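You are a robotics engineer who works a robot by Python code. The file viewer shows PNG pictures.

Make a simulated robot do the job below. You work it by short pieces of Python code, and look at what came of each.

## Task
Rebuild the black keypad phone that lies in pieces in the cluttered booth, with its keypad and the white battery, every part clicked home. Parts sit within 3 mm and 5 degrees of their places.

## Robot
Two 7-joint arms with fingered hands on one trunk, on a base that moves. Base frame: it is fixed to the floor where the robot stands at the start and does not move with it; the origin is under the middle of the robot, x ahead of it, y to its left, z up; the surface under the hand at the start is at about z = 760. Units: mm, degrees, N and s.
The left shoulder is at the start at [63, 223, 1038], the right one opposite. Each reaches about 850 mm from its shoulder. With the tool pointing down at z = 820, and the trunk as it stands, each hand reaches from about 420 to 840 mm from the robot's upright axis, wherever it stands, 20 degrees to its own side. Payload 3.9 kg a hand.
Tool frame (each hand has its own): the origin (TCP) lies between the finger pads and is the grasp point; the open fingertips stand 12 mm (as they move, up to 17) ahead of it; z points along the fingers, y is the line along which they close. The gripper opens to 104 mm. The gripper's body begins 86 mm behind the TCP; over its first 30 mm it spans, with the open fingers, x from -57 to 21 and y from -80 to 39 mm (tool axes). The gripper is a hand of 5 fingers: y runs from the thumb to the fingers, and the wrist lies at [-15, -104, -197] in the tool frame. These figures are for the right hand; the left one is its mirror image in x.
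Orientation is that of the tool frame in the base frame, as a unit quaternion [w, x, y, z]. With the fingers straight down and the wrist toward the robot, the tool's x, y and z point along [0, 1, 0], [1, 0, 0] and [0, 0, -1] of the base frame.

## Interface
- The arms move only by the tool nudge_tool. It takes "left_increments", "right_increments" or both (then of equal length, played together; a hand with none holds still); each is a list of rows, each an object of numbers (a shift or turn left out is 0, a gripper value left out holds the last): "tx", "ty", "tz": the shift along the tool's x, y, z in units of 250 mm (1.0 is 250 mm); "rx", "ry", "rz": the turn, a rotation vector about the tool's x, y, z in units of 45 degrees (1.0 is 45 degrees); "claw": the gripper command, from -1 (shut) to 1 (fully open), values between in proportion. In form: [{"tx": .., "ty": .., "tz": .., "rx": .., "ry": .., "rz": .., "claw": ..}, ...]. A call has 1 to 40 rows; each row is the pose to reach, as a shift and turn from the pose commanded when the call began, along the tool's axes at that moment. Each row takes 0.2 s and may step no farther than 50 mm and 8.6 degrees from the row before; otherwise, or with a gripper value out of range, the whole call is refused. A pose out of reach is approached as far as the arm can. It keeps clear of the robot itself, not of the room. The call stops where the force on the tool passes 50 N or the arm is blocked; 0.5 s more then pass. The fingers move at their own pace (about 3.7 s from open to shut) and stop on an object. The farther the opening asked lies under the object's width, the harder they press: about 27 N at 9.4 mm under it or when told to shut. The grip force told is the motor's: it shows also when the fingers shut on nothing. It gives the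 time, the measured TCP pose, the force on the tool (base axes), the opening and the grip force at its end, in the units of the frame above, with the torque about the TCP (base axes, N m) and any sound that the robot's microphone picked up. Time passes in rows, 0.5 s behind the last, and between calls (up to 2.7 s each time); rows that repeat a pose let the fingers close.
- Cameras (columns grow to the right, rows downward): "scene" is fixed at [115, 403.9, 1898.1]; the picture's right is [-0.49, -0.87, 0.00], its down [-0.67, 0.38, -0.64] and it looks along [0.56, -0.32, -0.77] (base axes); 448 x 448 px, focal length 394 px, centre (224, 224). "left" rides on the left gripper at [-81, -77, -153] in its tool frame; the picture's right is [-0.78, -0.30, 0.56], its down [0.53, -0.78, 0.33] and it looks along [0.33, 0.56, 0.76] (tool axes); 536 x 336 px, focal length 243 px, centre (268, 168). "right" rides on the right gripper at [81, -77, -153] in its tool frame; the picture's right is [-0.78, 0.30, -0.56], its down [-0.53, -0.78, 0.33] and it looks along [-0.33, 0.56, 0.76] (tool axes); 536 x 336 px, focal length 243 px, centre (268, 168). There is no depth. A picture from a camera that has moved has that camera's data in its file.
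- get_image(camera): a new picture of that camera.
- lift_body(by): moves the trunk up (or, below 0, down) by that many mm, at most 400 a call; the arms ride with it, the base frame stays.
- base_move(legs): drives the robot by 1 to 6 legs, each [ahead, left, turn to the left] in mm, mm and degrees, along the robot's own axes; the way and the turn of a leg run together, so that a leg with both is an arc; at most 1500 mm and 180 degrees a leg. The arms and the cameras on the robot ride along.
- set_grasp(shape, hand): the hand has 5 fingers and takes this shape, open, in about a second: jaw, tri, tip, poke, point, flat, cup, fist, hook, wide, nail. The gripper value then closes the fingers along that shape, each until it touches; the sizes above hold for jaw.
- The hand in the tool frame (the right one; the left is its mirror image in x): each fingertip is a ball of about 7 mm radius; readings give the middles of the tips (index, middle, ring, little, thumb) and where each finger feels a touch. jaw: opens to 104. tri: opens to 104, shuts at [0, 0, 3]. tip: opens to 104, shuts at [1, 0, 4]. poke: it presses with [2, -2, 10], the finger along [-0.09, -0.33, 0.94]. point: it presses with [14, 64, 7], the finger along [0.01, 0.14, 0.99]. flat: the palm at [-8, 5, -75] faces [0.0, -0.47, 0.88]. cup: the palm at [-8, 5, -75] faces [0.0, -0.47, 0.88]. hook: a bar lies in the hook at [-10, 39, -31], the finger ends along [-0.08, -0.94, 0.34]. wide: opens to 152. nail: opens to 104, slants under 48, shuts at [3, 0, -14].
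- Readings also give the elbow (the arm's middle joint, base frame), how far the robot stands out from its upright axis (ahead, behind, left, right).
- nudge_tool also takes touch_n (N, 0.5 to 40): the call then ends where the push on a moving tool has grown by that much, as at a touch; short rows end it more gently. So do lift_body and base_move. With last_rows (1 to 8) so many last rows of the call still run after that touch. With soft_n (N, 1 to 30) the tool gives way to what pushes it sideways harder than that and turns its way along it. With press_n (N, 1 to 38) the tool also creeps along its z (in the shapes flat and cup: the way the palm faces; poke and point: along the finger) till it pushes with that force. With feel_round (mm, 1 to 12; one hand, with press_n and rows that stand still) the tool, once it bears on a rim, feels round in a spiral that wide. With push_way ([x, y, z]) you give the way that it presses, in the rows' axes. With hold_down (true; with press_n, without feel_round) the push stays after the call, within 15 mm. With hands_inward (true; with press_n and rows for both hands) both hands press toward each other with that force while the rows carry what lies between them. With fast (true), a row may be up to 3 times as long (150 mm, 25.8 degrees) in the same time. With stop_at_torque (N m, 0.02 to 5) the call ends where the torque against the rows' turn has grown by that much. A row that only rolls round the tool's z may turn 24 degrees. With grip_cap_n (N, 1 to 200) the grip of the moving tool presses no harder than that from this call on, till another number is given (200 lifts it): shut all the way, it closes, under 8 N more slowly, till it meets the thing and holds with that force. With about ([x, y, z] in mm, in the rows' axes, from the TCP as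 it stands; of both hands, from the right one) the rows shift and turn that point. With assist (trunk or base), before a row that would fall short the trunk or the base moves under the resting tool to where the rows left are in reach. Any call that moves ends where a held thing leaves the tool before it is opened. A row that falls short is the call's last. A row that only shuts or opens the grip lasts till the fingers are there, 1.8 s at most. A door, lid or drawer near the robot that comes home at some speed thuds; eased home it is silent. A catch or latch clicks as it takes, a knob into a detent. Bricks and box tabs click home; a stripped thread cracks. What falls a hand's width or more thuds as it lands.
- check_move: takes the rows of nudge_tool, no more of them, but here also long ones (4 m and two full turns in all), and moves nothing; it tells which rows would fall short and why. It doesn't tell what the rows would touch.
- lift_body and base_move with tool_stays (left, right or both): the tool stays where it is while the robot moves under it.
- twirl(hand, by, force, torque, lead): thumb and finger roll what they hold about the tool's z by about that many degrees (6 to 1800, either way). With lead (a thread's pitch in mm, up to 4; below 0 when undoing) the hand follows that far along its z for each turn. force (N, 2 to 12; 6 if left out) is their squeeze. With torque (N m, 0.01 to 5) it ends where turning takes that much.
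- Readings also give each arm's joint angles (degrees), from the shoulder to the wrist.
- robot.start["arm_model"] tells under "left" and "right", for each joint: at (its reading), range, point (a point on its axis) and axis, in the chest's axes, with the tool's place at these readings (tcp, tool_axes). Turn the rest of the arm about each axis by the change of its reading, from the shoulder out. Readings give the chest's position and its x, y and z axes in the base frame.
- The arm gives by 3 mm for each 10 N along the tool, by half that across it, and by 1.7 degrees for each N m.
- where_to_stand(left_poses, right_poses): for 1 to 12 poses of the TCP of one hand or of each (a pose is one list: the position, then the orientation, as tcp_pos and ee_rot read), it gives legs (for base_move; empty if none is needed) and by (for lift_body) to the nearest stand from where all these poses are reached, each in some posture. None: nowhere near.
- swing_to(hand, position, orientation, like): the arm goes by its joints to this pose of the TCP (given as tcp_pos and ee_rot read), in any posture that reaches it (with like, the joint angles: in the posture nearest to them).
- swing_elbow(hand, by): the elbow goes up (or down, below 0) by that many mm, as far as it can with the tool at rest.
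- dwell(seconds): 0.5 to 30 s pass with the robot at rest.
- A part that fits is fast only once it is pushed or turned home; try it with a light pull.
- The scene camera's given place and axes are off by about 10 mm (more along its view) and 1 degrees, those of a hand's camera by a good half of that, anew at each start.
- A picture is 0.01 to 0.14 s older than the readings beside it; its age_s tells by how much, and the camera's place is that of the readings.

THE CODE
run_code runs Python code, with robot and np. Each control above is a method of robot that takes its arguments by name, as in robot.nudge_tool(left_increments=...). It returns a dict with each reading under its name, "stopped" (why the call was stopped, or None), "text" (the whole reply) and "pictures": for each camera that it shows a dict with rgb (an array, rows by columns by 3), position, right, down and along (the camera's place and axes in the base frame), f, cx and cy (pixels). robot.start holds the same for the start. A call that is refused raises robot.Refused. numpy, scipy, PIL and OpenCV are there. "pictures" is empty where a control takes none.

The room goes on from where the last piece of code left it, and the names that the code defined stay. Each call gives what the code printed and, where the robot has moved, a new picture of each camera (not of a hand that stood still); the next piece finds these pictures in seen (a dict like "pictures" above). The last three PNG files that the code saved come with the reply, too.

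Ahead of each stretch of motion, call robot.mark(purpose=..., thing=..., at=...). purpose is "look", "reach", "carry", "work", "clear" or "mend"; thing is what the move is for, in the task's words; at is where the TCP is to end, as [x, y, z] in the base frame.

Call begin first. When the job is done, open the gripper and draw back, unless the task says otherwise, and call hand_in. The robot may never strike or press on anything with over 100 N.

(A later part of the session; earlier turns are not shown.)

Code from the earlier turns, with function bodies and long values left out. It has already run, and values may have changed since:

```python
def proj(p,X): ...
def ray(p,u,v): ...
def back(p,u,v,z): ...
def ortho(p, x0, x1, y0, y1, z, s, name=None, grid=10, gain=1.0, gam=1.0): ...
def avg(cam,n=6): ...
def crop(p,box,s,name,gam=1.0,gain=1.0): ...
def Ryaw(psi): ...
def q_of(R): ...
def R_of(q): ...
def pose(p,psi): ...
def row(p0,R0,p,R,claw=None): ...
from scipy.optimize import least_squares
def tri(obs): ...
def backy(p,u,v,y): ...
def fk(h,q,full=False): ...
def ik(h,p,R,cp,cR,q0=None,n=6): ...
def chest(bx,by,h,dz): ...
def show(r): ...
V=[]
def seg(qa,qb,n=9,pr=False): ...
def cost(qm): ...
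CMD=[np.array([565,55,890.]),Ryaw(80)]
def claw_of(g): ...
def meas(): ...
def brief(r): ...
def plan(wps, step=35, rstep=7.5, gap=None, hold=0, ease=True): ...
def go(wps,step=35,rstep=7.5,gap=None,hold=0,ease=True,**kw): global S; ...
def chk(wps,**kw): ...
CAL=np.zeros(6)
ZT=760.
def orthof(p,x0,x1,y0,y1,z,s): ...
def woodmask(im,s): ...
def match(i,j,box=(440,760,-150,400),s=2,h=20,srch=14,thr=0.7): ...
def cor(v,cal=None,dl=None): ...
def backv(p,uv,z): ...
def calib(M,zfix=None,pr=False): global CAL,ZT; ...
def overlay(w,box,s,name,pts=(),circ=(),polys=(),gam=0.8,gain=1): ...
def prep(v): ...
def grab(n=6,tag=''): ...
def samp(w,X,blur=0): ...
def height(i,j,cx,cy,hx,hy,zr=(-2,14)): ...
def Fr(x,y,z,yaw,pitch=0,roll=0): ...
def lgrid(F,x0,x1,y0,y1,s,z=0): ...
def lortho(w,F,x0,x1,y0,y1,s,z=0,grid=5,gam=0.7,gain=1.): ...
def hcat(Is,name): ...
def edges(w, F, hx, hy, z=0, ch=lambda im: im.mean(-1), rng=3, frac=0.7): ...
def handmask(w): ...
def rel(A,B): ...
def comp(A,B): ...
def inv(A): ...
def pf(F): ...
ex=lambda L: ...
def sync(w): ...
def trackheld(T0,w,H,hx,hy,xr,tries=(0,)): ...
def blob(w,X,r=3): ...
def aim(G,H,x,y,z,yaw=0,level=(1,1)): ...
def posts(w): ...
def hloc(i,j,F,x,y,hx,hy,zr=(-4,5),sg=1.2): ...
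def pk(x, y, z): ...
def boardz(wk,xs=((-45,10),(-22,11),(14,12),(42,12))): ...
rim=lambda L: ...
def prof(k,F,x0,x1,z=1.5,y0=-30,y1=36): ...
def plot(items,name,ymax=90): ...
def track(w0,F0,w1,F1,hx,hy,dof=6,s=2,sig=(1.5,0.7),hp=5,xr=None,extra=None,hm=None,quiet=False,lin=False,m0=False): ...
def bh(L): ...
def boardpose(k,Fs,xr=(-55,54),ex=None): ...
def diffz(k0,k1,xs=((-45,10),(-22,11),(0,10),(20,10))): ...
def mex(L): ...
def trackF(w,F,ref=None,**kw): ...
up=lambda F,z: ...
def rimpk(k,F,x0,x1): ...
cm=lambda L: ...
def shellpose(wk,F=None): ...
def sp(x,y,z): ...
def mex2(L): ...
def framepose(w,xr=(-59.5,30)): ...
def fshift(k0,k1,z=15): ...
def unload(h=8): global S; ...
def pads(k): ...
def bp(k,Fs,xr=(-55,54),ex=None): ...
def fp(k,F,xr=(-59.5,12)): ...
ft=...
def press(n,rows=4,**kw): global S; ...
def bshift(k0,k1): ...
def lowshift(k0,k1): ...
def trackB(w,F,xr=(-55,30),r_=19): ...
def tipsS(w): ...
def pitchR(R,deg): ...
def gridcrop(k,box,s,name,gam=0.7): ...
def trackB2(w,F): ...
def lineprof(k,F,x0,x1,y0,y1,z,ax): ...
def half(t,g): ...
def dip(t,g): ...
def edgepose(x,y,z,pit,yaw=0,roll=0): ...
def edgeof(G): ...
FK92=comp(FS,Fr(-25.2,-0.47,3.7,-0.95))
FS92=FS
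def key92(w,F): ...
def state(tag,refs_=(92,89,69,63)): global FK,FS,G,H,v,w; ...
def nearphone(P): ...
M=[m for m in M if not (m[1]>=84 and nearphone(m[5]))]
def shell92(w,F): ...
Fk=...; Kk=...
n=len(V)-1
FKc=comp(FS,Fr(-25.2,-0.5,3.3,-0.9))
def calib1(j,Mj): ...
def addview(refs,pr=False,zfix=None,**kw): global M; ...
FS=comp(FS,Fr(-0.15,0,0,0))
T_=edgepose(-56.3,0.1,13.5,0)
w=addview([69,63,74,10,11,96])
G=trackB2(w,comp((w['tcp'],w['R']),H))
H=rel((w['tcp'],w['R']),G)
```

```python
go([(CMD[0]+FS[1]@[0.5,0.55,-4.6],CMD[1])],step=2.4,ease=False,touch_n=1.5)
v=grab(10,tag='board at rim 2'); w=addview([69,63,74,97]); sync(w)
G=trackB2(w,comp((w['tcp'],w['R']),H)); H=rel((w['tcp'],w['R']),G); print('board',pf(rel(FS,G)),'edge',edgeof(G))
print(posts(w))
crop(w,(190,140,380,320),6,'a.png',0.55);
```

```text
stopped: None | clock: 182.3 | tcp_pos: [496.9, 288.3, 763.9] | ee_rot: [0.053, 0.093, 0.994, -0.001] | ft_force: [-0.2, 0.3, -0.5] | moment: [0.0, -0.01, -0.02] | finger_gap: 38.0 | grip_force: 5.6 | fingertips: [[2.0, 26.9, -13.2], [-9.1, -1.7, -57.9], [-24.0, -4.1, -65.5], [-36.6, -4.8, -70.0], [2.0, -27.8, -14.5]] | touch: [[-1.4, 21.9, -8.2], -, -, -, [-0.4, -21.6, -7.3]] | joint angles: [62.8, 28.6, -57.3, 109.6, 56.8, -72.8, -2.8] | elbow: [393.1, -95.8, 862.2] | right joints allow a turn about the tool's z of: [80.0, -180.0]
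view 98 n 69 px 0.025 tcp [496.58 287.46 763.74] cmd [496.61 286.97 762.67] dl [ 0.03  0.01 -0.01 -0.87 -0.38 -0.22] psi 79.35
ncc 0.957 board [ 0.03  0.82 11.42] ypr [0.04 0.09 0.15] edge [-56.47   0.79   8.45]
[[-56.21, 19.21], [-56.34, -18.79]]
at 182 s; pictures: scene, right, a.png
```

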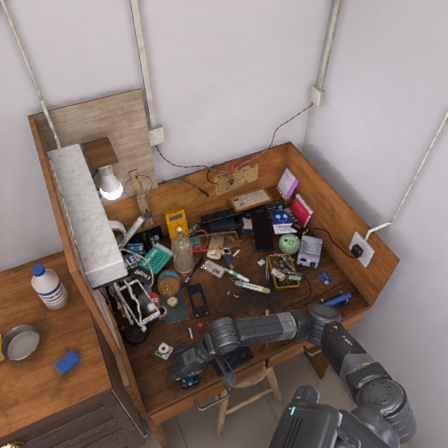

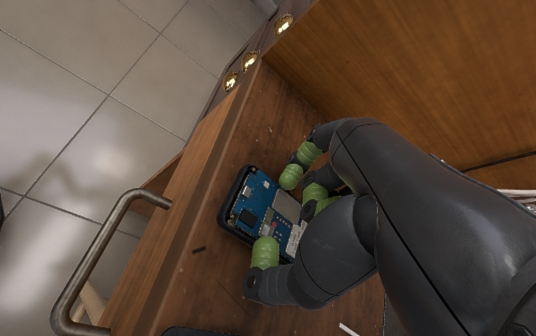

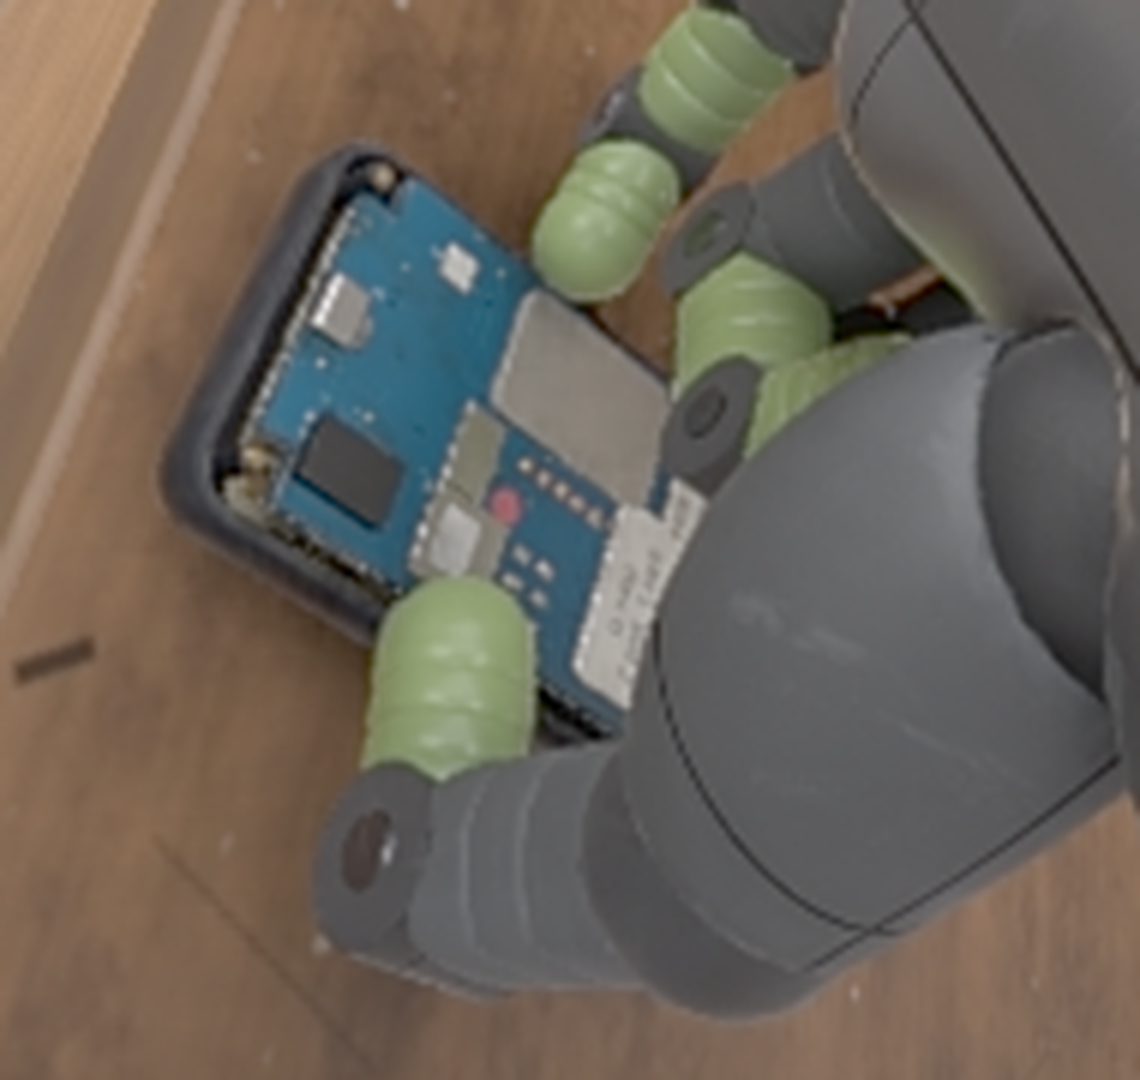

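```python
go([(CMD[0]+FS[1]@[-0.1,-0.6,-1.2],CMD[1])],step=2.4,ease=False)
go([(CMD[0],CMD[1])],gap=45,hold=1)
v=grab(10,tag='board released 2'); w=addview([69,63,74,97]); sync(w)
G=trackB2(w,comp(FS,Fr(0,0,7.8,0))); print('board',pf(rel(FS,G)),'edge',edgeof(G))
print(posts(w))
crop(w,(190,140,380,320),6,'a.png',0.55);
```

```text
stopped: None | clock: 182.8 | tcp_pos: [495.1, 286.6, 762.7] | ee_rot: [0.053, 0.093, 0.994, -0.001] | ft_force: [0.0, -0.7, -0.4] | moment: [0.01, -0.02, -0.02] | finger_gap: 38.0 | grip_force: 6.3 | fingertips: [[2.0, 26.9, -13.2], [-9.1, -1.7, -57.9], [-24.0, -4.1, -65.5], [-36.6, -4.8, -70.0], [2.0, -27.8, -14.5]] | touch: [[-0.9, 22.5, -8.1], -, -, -, [-1.3, -22.4, -7.1]] | joint angles: [62.6, 28.7, -57.3, 109.7, 56.7, -72.6, -2.8] | elbow: [395.5, -96.4, 864.6] | right joints allow a turn about the tool's z of: [80.0, -180.0]
stopped: None | clock: 184.0 | tcp_pos: [495.1, 286.5, 762.9] | ee_rot: [0.054, 0.093, 0.994, -0.001] | ft_force: [-0.4, -0.6, 0.8] | mean force: [-0.03, -0.36, 0.08] | moment: [0.01, 0.02, -0.02] | finger_gap: 45.4 | grip_force: 0.1 | fingertips: [[1.5, 30.6, -13.6], [-9.1, -1.7, -57.9], [-24.0, -4.1, -65.5], [-36.6, -4.8, -70.0], [1.9, -30.5, -15.0]] | touch: [[4.5, 25.7, -6.5], -, -, -, -] | joint angles: [62.6, 28.8, -57.3, 109.7, 56.7, -72.6, -2.8] | elbow: [395.5, -96.4, 864.6] | right joints allow a turn about the tool's z of: [80.0, -180.0]
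view 99 n 66 px 0.026 tcp [496.19 286.61 762.6 ] cmd [496.36 286.89 762.54] dl [ 0.01  0.03 -0.02  0.39  0.08 -0.06] psi 79.33
ncc 0.945 board [-0.74  0.14  7.62] ypr [0.45 0.36 0.09] edge [-57.25  -0.3    4.92]
[[-56.18, 19.78], [-56.44, -18.37]]
at 184 s; pictures: scene, right, a.png
```

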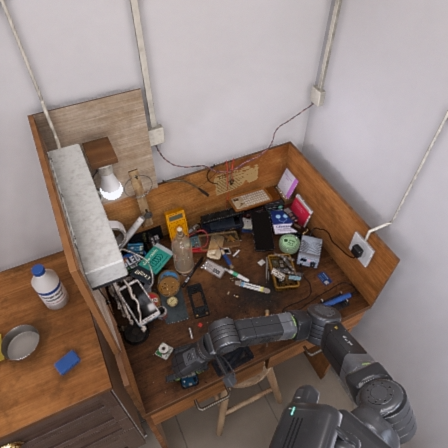

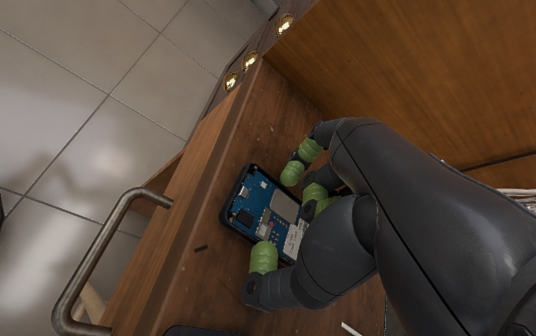

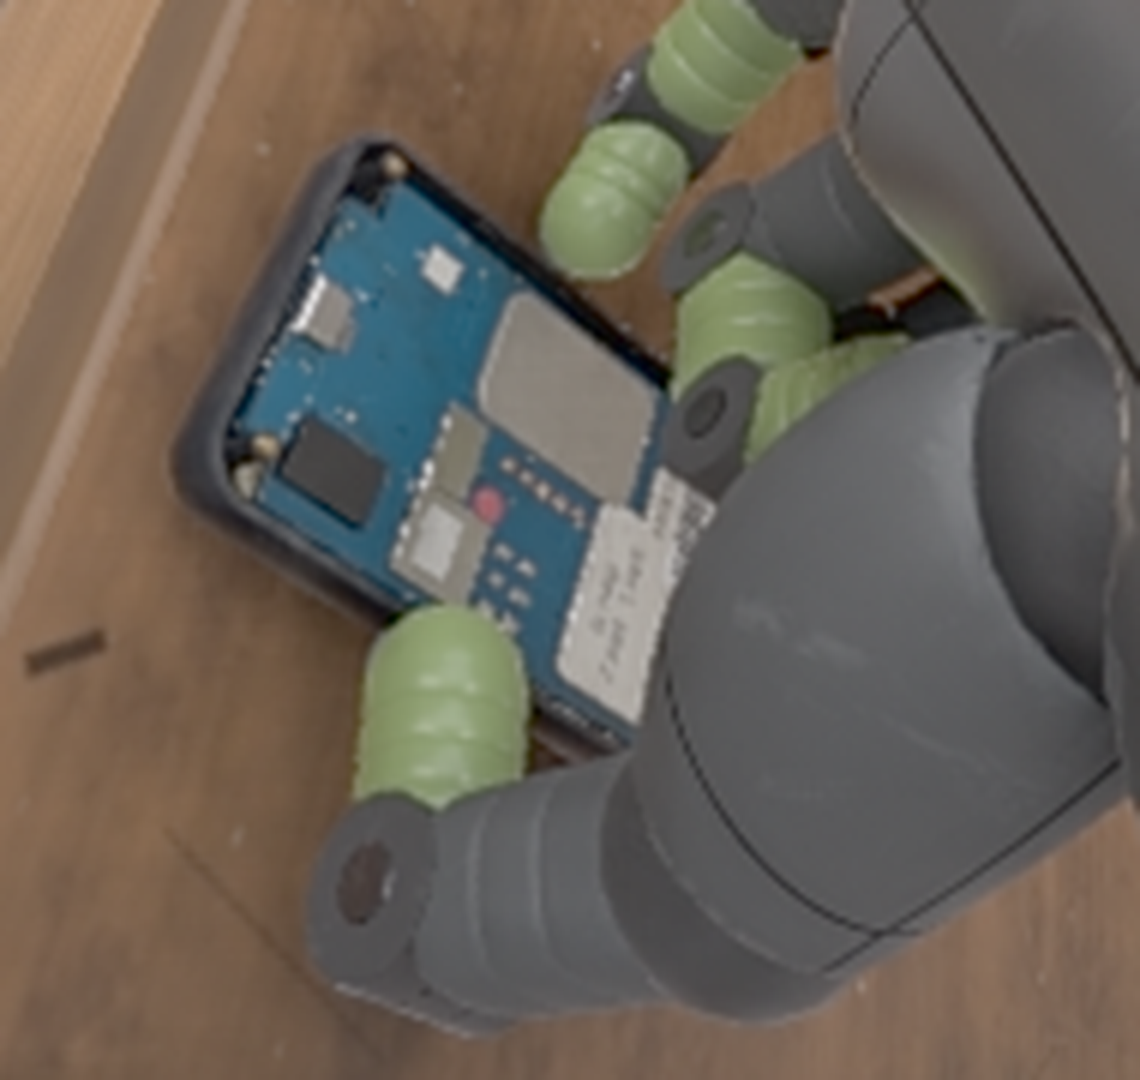

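```python
FS=comp(FS,Fr(-0.1,0.4,0,-0.15))
robot.mark(purpose='work',thing='main board',at=sp(2,0,759).tolist())
go([(sp(-22,0,770),CMD[1],6),(sp(2,0,770),78.1),(sp(2,0,766),78.1,5)],step=10,gap=0,hold=2,grip_cap_n=12)
v=grab(8,tag='board hover 3'); w=addview([69,63,73,31]); sync(w); k0=len(V)-1
print(posts(w)); bp(k0,FS,xr=(-55,0))
press(12,rows=6)
v=grab(8,tag='board press 3'); w=addview([69,70,k0]); 
bshift(k0,k0+1); print(posts(w)); bp(k0+1,FS,xr=(-55,0))
crop(w,(170,140,340,290),7,'a.png',0.55);
```

```text
stopped: None | clock: 186.1 | tcp_pos: [522.2, 282.0, 765.9] | ee_rot: [-0.001, 0.105, 0.994, 0.001] | ft_force: [0.2, -0.5, -0.1] | mean force: [0.05, 0.16, -0.11] | moment: [0.02, 0.02, 0.0] | finger_gap: 0.0 | grip_force: 0.1 | fingertips: [[4.0, 3.0, -13.0], [-8.6, -4.3, -46.8], [-24.8, -7.1, -55.1], [-35.8, -8.0, -62.2], [3.1, -10.6, -15.2]] | joint angles: [64.5, 27.9, -54.6, 101.1, 65.1, -72.9, -7.3] | elbow: [401.4, -88.7, 872.6] | right joints allow a turn about the tool's z of: [90.0, -160.0]
view 100 n 117 px 0.036 tcp [522.82 282.46 766.16] cmd [523.16 281.47 766.  ] dl [-0.03 -0.07  0.02  0.22 -0.11  0.32] psi 77.98
[[-56.19, 19.02], [-56.07, -18.93]]
100 board hover 3          [521.07 282.4    6.01 -11.44   0.35   0.23   0.95] sd [0.39 0.23 0.15]
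stopped: None | clock: 187.9 | tcp_pos: [522.1, 283.3, 759.0] | ee_rot: [0.001, 0.105, 0.994, 0.006] | ft_force: [-1.4, -0.8, 12.1] | mean force: [-0.78, -0.53, 8.54] | moment: [0.09, 0.04, 0.04] | finger_gap: 0.0 | grip_force: 6.5 | fingertips: [[4.2, 3.4, -14.4], [-7.6, -1.5, -59.1], [-25.1, -5.7, -64.9], [-37.3, -5.2, -69.9], [1.5, -7.5, -16.2]] | joint angles: [63.5, 27.8, -54.7, 100.5, 64.7, -71.5, -8.2] | elbow: [401.2, -94.0, 868.5] | right joints allow a turn about the tool's z of: [90.0, -160.0] | heard: snap
view 101 n 106 px 0.032 tcp [522.6  283.7  759.25] cmd [522.82 282.46 766.16] dl [ 0.   -0.04  0.01  0.17  0.49 -0.25] psi 78.08
shell [2.18 1.37 0.  ] ypr [0.13 0.   0.  ]
   -47 [-0.21 -0.43] 0.99
   -30 [-0.29 -0.39] 0.99
   -14 [-0.32 -0.35] 0.96
   24 [ 0. -0.] 1.0
[[-54.06, 20.23], [-54.14, -17.57]]
101 board press 3          [523.38 283.12   5.94 -11.71  -0.52  -0.22   0.91] sd [0.39 0.22 0.16]
at 188 s; pictures: scene, right, a.png
```

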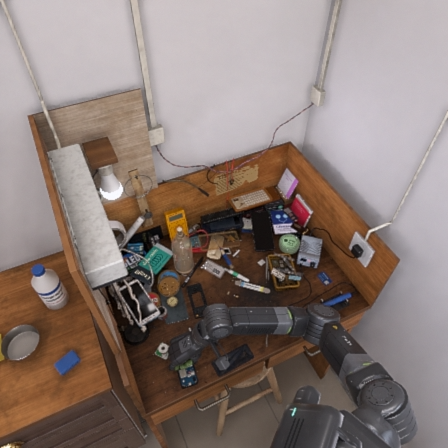

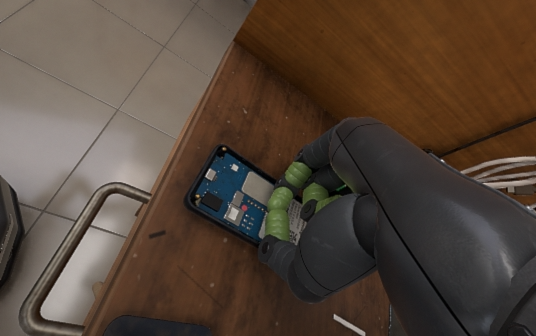

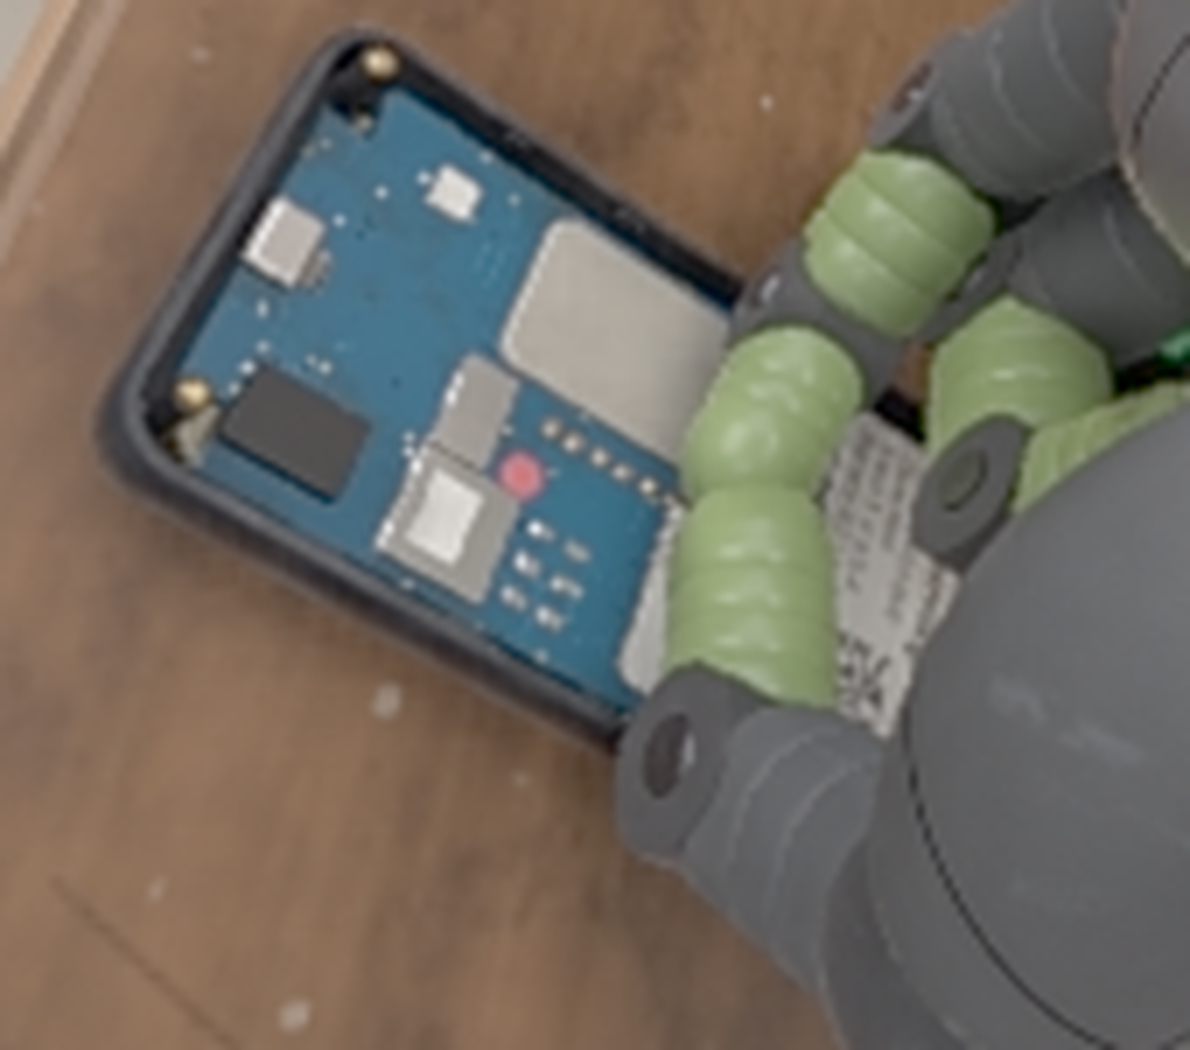

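```python
FS=comp(FS,Fr(1.9,1.35,0,0.1))
unload(10)
v=grab(8,tag='board unloaded 3'); w=addview([69,70,k0]); sync(w)
bshift(k0,len(V)-1); print(posts(w)); bp(len(V)-1,FS,xr=(-55,0))
crop(w,(170,140,340,290),7,'a.png',0.55);
```

```text
stopped: None | clock: 188.8 | tcp_pos: [521.4, 280.8, 768.9] | ee_rot: [-0.001, 0.105, 0.994, 0.001] | ft_force: [0.4, -1.0, 0.4] | moment: [-0.03, 0.01, 0.01] | finger_gap: 0.0 | grip_force: 12.2 | fingertips: [[4.2, 3.4, -14.4], [-8.1, -3.0, -57.5], [-25.5, -5.6, -64.7], [-37.3, -5.2, -69.9], [2.3, -6.5, -16.3]] | joint angles: [64.4, 28.0, -54.5, 101.6, 65.1, -73.1, -7.1] | elbow: [399.7, -90.9, 869.5] | right joints allow a turn about the tool's z of: [170.0, -160.0]
view 102 n 109 px 0.033 tcp [521.29 281.63 767.35] cmd [522.82 282.46 766.16] dl [ 0.02 -0.08 -0.04  0.19  0.46 -0.93] psi 77.96
shell [-0.96  0.53  0.  ] ypr [-0.6  0.   0. ]
   -47 [ 2.24 -0.61] 0.99
   -30 [ 2.21 -0.26] 0.98
   -14 [ 2.18 -0.12] 0.98
   24 [ 1.77 -0.25] 0.99
[[-56.57, 18.64], [-56.56, -19.28]]
102 board unloaded 3       [522.79 282.97   5.62 -11.78  -0.61  -0.01   0.94] sd [0.32 0.2  0.13]
at 189 s; pictures: scene, right, a.png
```

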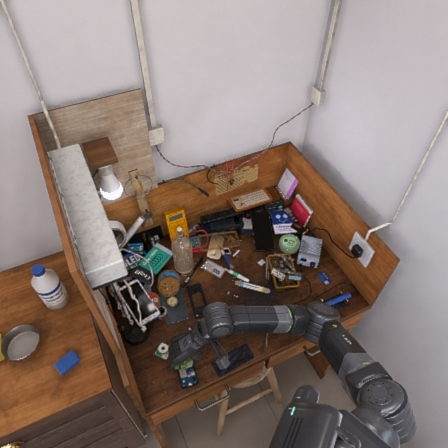

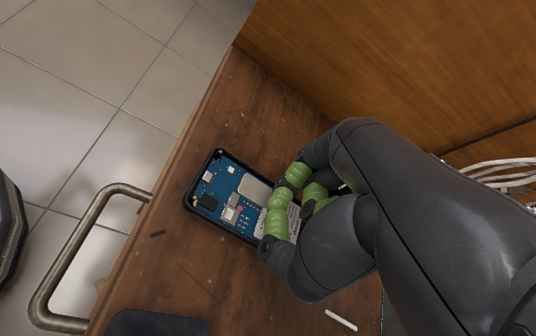

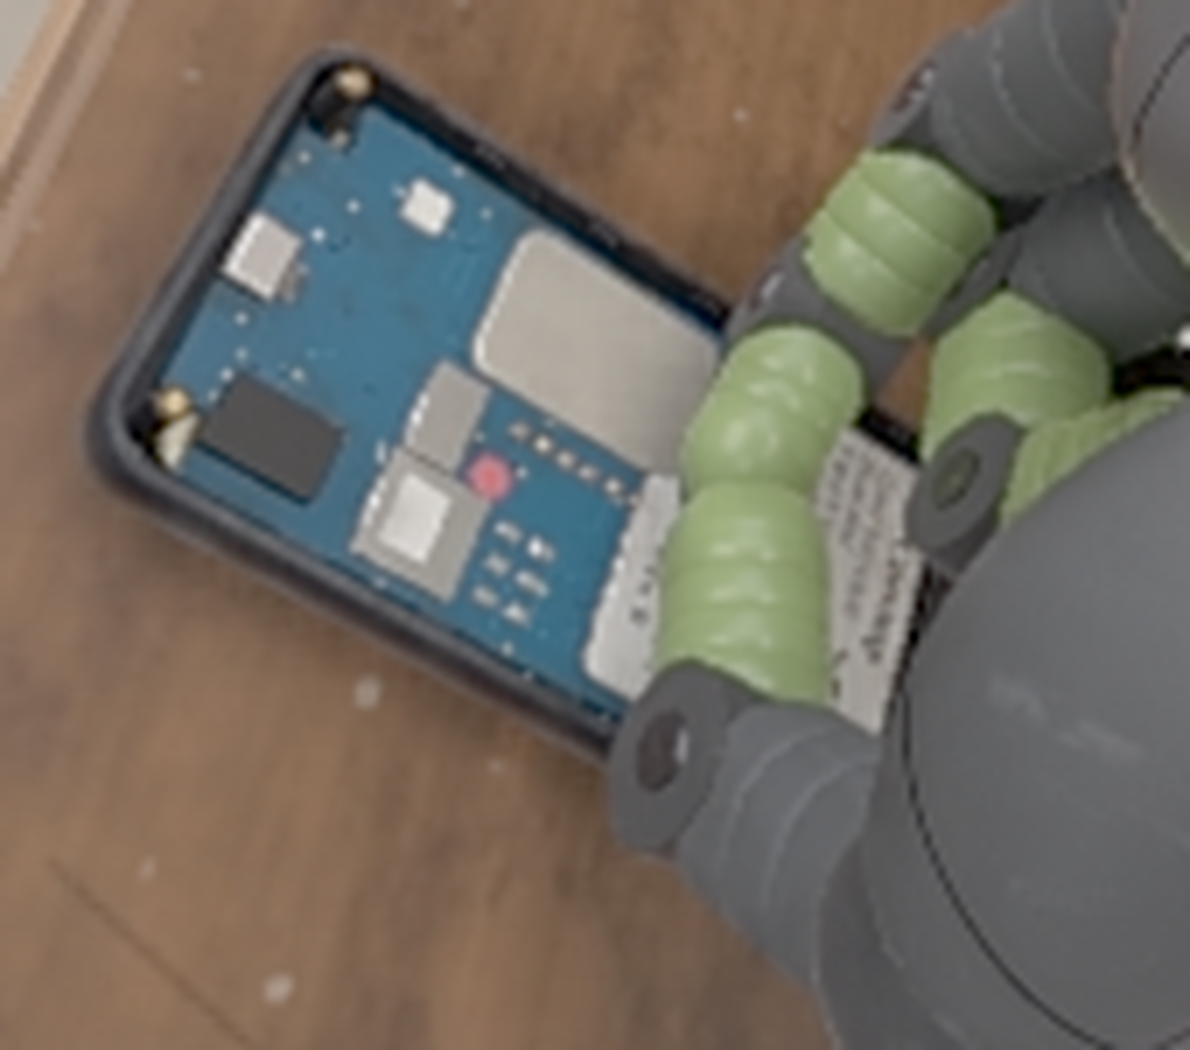

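```python
FS=comp(FS,Fr(-0.5,-0.4,0,0))
robot.mark(purpose='work',thing='main board',at=sp(40,0,772).tolist())
go([(sp(40,0,772),78.1)],step=16)
v=grab(10,tag='board latched'); w=addview([76,89,96,68]); sync(w); n=len(V)-1
print(posts(w)); o=bp(n,FS,xr=(-55,28))
Fb=Fr(o[0],o[1],ZT+6.8,o[3]); print(pf(rel(FS,Fb)))
print([f[0] for f in ft[:6]],[hloc(102,n,Fb,x,y,hx,hy,sg=2.0) for n_,x,y,hx,hy in ft[:6]])
print('logo',hloc(102,n,Fb,23,4,3,6,sg=2.0),'can',hloc(102,n,Fb,-29,11,6,10,sg=2.0),'red',hloc(102,n,Fb,-24,-7,3.5,3.5,sg=2.0))
print('posts',[hloc(102,n,up(FS,11),-55.9,y,2.5,2.5,sg=2.0) for y in (19,-19)])
crop(w,(120,110,320,290),6.5,'a.png',0.55);
```

```text
stopped: None | clock: 190.0 | tcp_pos: [564.7, 276.7, 771.8] | ee_rot: [-0.001, 0.105, 0.995, 0.0] | ft_force: [-0.2, -0.4, 0.5] | moment: [-0.03, -0.01, 0.04] | finger_gap: 0.0 | grip_force: 2.8 | fingertips: [[5.2, 3.9, -13.3], [-7.7, -4.0, -54.3], [-24.4, -5.7, -61.2], [-36.9, -6.9, -67.1], [1.8, -7.5, -16.6]] | joint angles: [67.2, 26.5, -53.0, 92.0, 68.9, -72.9, -14.7] | elbow: [408.5, -82.1, 882.3] | right joints allow a turn about the tool's z of: [190.0, -140.0]
view 103 n 209 px 0.036 tcp [565.4  275.72 771.74] cmd [561.91 274.27 772.  ] dl [ 0.06 -0.02  0.06  0.22 -0.67 -0.23] psi 78.01
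[[-55.97, 19.15], [-56.12, -18.94]]
103 board latched          [522.4  282.72   6.2  -11.5   -0.16   0.28   0.99] sd [0.12 0.12 0.07]
[-0.4   0.12  6.68] ypr [0.4 0.  0. ]
['usb', 'chip', 'blk', 'sd', 'sim', 'dots'] ['7.60(0.98)', '6.65(1.00)', '6.30(0.98)', '6.55(0.87)', '6.10(0.89)', '6.30(0.96)']
logo 7.25(0.93) can 6.15(0.99) red 5.50(0.98)
posts ['11.27(0.94)', '14.07(0.54)']
at 190 s; pictures: scene, right, a.png
```

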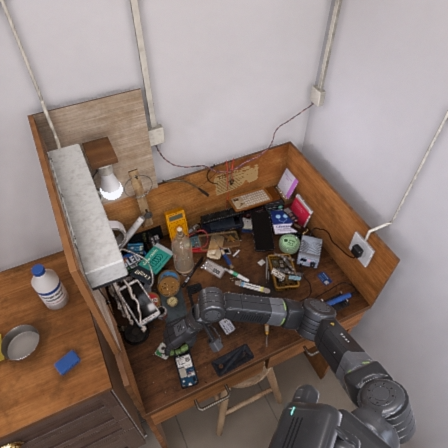

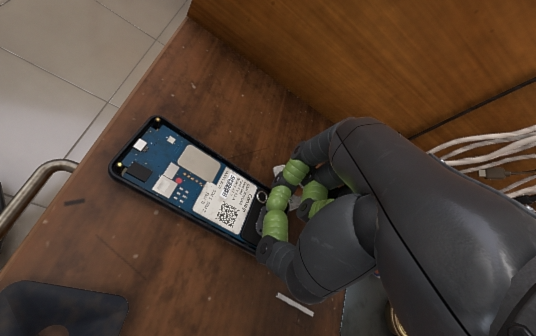

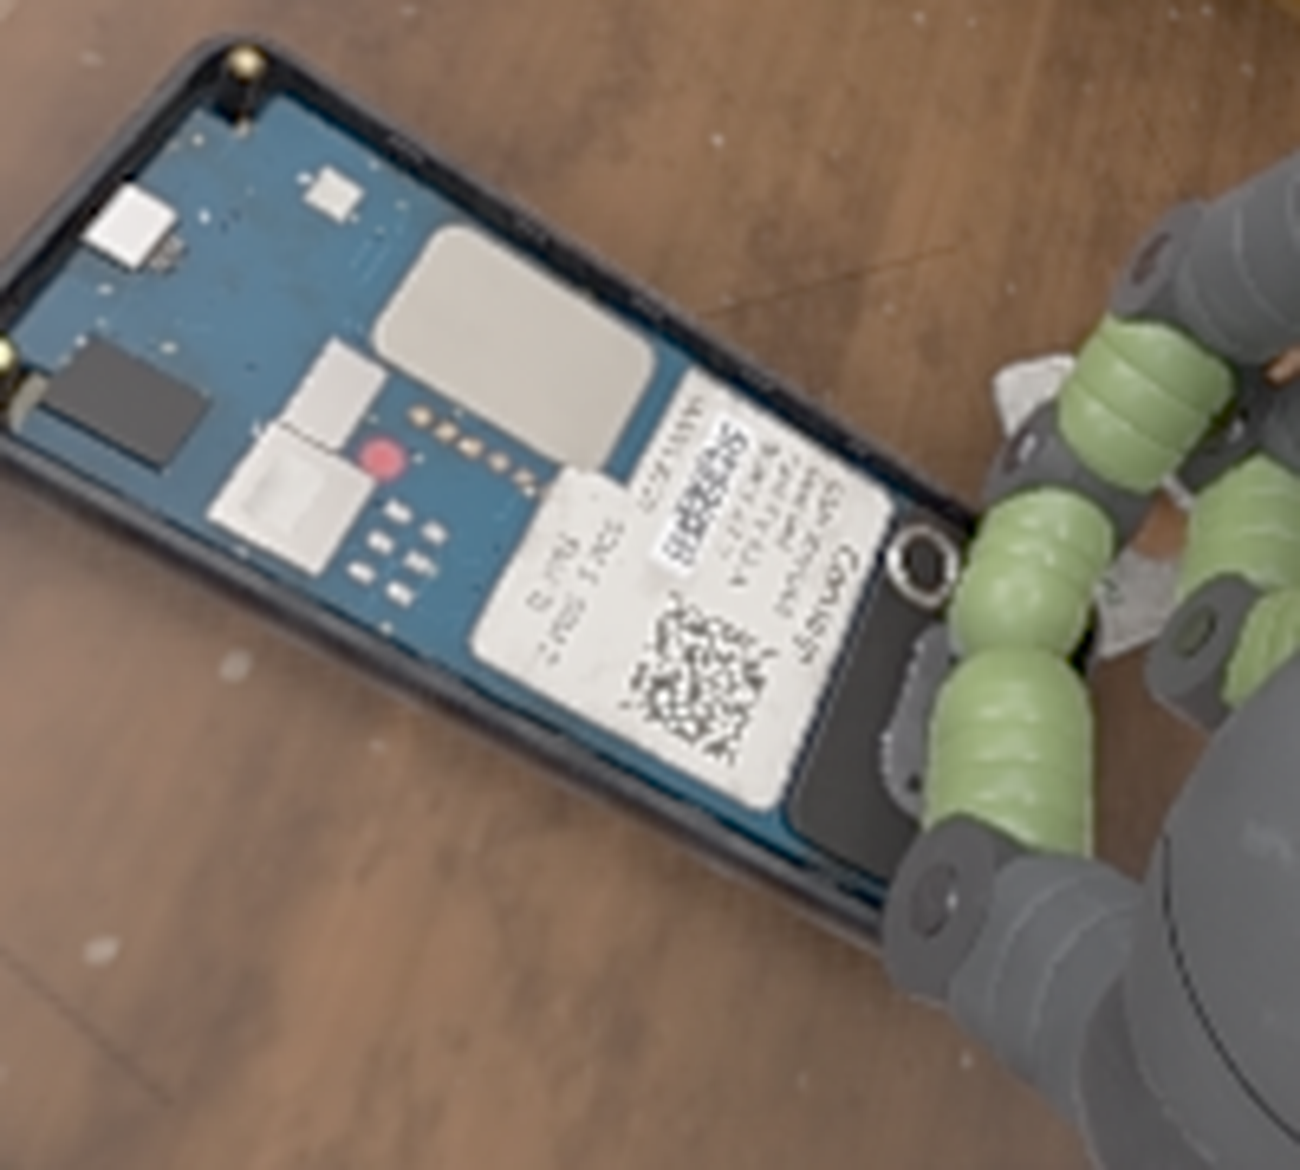

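```python
FB_home=rel(FS,Fr(o[0],o[1],ZT+6.3,o[3])); FS103=FS
FM2=Fr(693.0,151.3,765.72,-13.0)
pt=FM2[0]+FM2[1]@[-3,0,0]
robot.mark(purpose='reach',thing='rear frame',at=[pt[0],pt[1],757])
go([([600,240,790],78),([680,160,790],77),([pt[0],pt[1],780],77,16),([pt[0],pt[1],768],77,9)],step=32,gap=57)
v=grab(8,tag='frame astride 2'); w=addview([43,44,66,67]); sync(w)
G=trackF(w,FM2,dof=3); print(pf(G),'tcp in frame',rel(G,(w['tcp'],w['R']))[0])
crop(w,(150,100,400,330),4.5,'a.png',0.6);
```

```text
stopped: None | clock: 192.2 | tcp_pos: [687.1, 150.5, 770.4] | ee_rot: [0.002, 0.114, 0.993, -0.001] | ft_force: [-0.1, 0.6, -0.2] | moment: [0.01, -0.02, 0.0] | finger_gap: 56.7 | grip_force: 0.1 | fingertips: [[0.1, 35.5, -7.1], [-8.4, -4.3, -46.8], [-24.7, -6.9, -54.4], [-35.8, -8.2, -62.4], [0.1, -37.5, -8.3]] | joint angles: [72.1, 30.8, -45.7, 65.2, 80.5, -75.8, -44.2] | elbow: [419.5, -105.2, 912.0] | right joints allow a turn about the tool's z of: [180.0, -40.0]
view 104 n 283 px 0.029 tcp [687.77 151.15 769.92] cmd [690.08 151.97 768.  ] dl [ 0.02 -0.05  0.07  0.38  0.38 -0.4 ] psi 77.08
ncc 0.97 [693.01 151.26 765.72] ypr [-12.95   0.     0.  ] tcp in frame [-5.09 -1.29  4.2 ]
at 192 s; pictures: scene, right, a.png
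```

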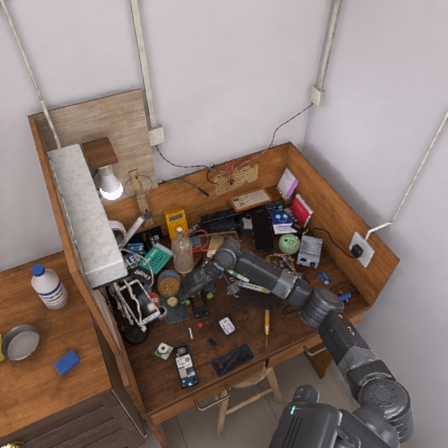

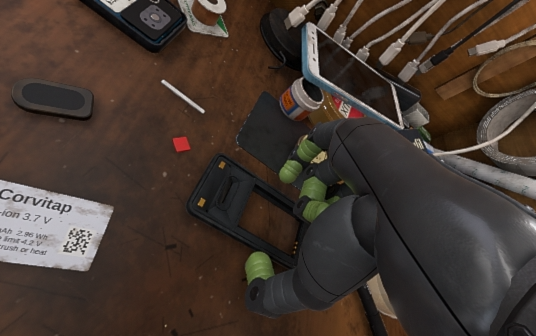

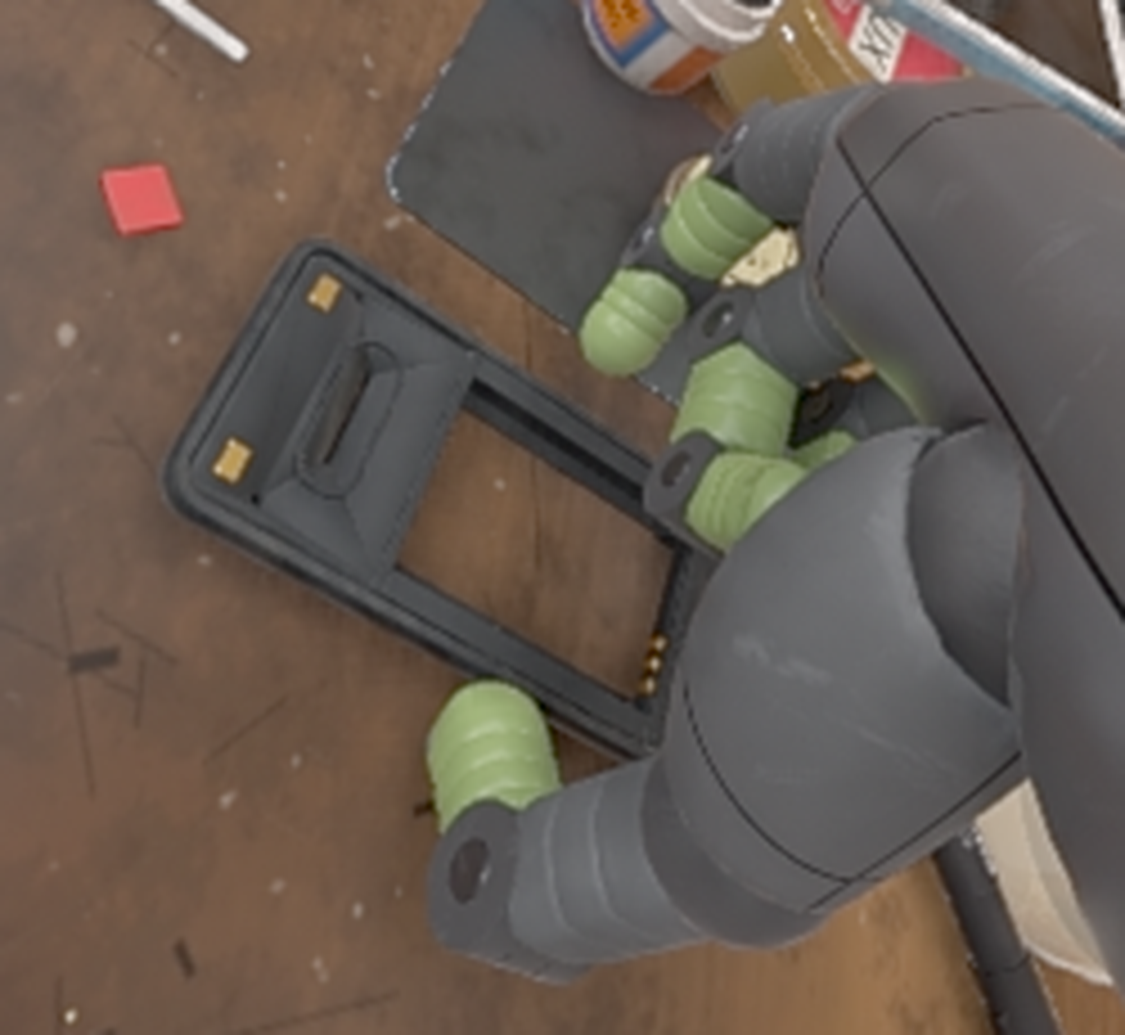

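```python
go([([pt[0],pt[1],760.5],77)],step=5,gap=53,ease=False)
press(3,rows=3)
S=robot.nudge_tool(right_increments=[{'claw':-1}]*3,press_n=3,grip_cap_n=8); brief(S)
v=grab(8,tag='frame shut 2'); w=addview([43,44,67,104]); sync(w)
G=trackF(w,FM2); print(pf(G),'tcp in frame',rel(G,(w['tcp'],w['R']))[0])
G=trackF(w,FM2,dof=3); print(pf(G)); M1=(len(V)-1,G); H=rel((w['tcp'],w['R']),G)
crop(w,(150,100,400,330),4.5,'a.png',0.6);
```

```text
stopped: None | clock: 193.1 | tcp_pos: [690.1, 150.8, 761.1] | ee_rot: [-0.002, 0.113, 0.994, 0.0] | ft_force: [1.1, 0.1, 1.4] | moment: [0.02, -0.03, -0.02] | finger_gap: 54.9 | grip_force: 5.3 | fingertips: [[1.2, 29.1, -9.9], [-8.8, -3.7, -50.8], [-24.9, -6.6, -59.0], [-36.3, -8.2, -64.7], [-0.4, -29.7, -9.7]] | touch: [[1.1, 25.3, -5.1], -, -, -, [-0.4, -26.3, -4.6]] | joint angles: [71.9, 29.9, -45.7, 63.0, 80.7, -75.3, -45.7] | elbow: [418.8, -97.9, 909.7] | right joints allow a turn about the tool's z of: [170.0, -40.0]
stopped: None | clock: 194.3 | tcp_pos: [690.7, 152.1, 758.6] | ee_rot: [-0.002, 0.113, 0.994, -0.001] | ft_force: [0.1, 0.1, 0.1] | mean force: [0.17, 0.13, 1.22] | moment: [-0.03, 0.0, 0.04] | finger_gap: 53.3 | grip_force: 1.5 | fingertips: [[-0.8, 31.8, -10.1], [-9.1, -4.5, -52.6], [-24.9, -6.0, -59.2], [-36.0, -6.9, -65.8], [-0.2, -32.7, -10.9]] | touch: [-, -, -, -, [-0.3, -25.7, -8.0]] | joint angles: [71.6, 30.0, -45.7, 63.1, 80.6, -75.1, -45.7] | elbow: [417.7, -100.3, 906.8] | right joints allow a turn about the tool's z of: [170.0, -40.0]
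stopped: None | clock: 195.6 | tcp_pos: [691.3, 152.3, 757.2] | ee_rot: [-0.002, 0.113, 0.994, 0.0] | ft_force: [-0.1, -0.9, 3.5] | mean force: [-0.76, -0.2, 3.17] | moment: [-0.04, -0.02, 0.01] | finger_gap: 52.5 | grip_force: 7.5 | fingertips: [[1.7, 30.1, -11.1], [-8.9, -0.9, -58.3], [-25.1, -5.0, -64.9], [-37.3, -4.7, -69.5], [-0.2, -31.6, -10.9]] | touch: [[0.4, 25.3, -9.1], -, -, -, [0.9, -26.4, -9.3]] | joint angles: [71.5, 29.9, -45.7, 62.8, 80.6, -74.9, -46.0] | elbow: [420.5, -101.2, 907.3] | right joints allow a turn about the tool's z of: [170.0, -40.0]
view 105 n 271 px 0.033 tcp [690.49 151.9  757.35] cmd [690.08 151.97 760.5 ] dl [ 0.06 -0.01  0.01 -0.56  0.08  0.46] psi 76.99
ncc 0.967 [693.49 151.66 765.38] ypr [-12.96   0.16   0.26] tcp in frame [-2.96 -0.47 -8.04]
ncc 0.967 [693.41 151.52 765.72] ypr [-13.04   0.     0.  ]
at 196 s; pictures: scene, right, a.png
```

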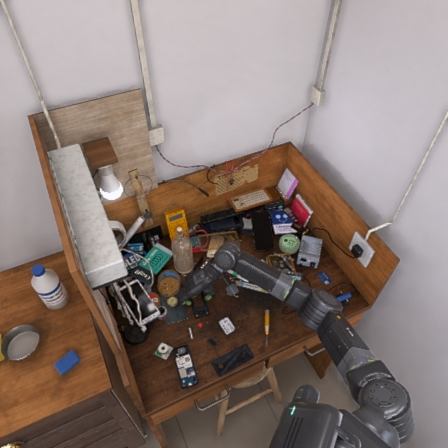

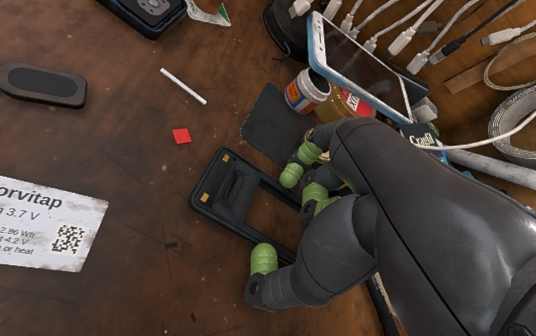

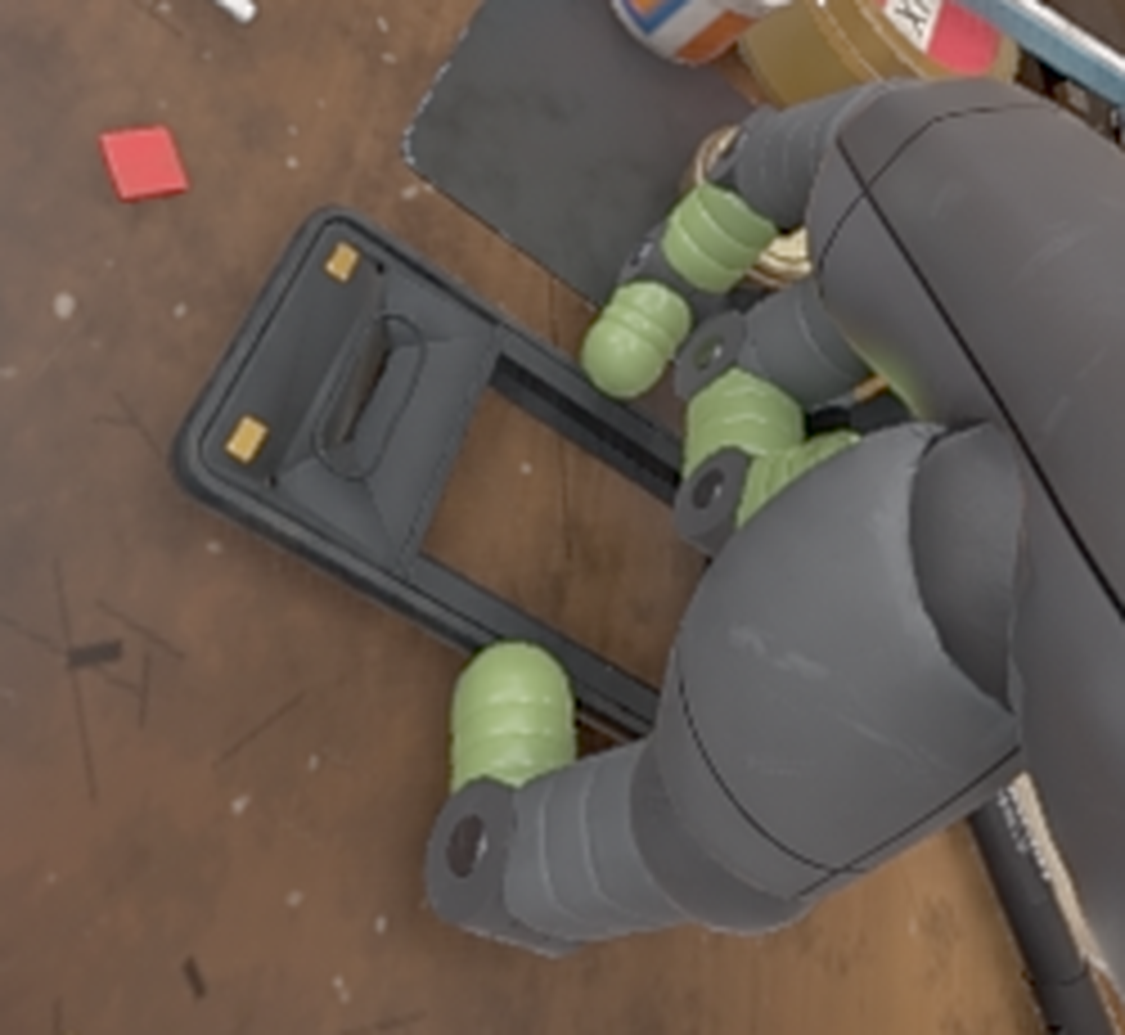

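```python
robot.mark(purpose='carry',thing='rear frame',at=sp(-3,0,767).tolist())
go([(CMD[0]+[0,0,16],77,9),([660,172,797],77.3,24),([560,250,800],78),(sp(-3,-0.3,786),78.2,16)],step=32)
v=grab(10,tag='frame over shell 2'); w=addview([65,46,45,100,102]); sync(w)
G=trackF(w,comp((w['tcp'],w['R']),H),ref=M1); print(pf(rel(FS,G))); H=rel((w['tcp'],w['R']),G)
crop(w,(170,130,340,300),6,'a.png',0.5);
```

```text
stopped: None | clock: 198.6 | tcp_pos: [518.2, 282.3, 784.1] | ee_rot: [-0.001, 0.104, 0.995, 0.0] | ft_force: [-1.0, 0.0, 0.7] | moment: [-0.02, 0.03, -0.01] | finger_gap: 51.5 | grip_force: 4.8 | fingertips: [[1.7, 30.1, -11.1], [-8.6, -3.0, -55.1], [-25.2, -4.6, -61.1], [-37.2, -6.5, -67.5], [1.7, -30.1, -12.2]] | touch: [[0.5, 24.7, -8.3], -, -, -, [0.1, -25.7, -9.5]] | joint angles: [64.8, 26.8, -52.1, 102.3, 65.1, -76.4, -6.5] | elbow: [404.2, -84.6, 872.3] | right joints allow a turn about the tool's z of: [170.0, -160.0]
view 106 n 129 px 0.028 tcp [519.27 283.53 784.2 ] cmd [519.78 282.84 786.  ] dl [ 0.01 -0.01  0.04  0.14  0.65  0.09] psi 78.16
ncc 0.958 [-1.    0.76 31.74] ypr [-0.6   1.36 -0.69]
at 199 s; pictures: scene, right, a.png
```

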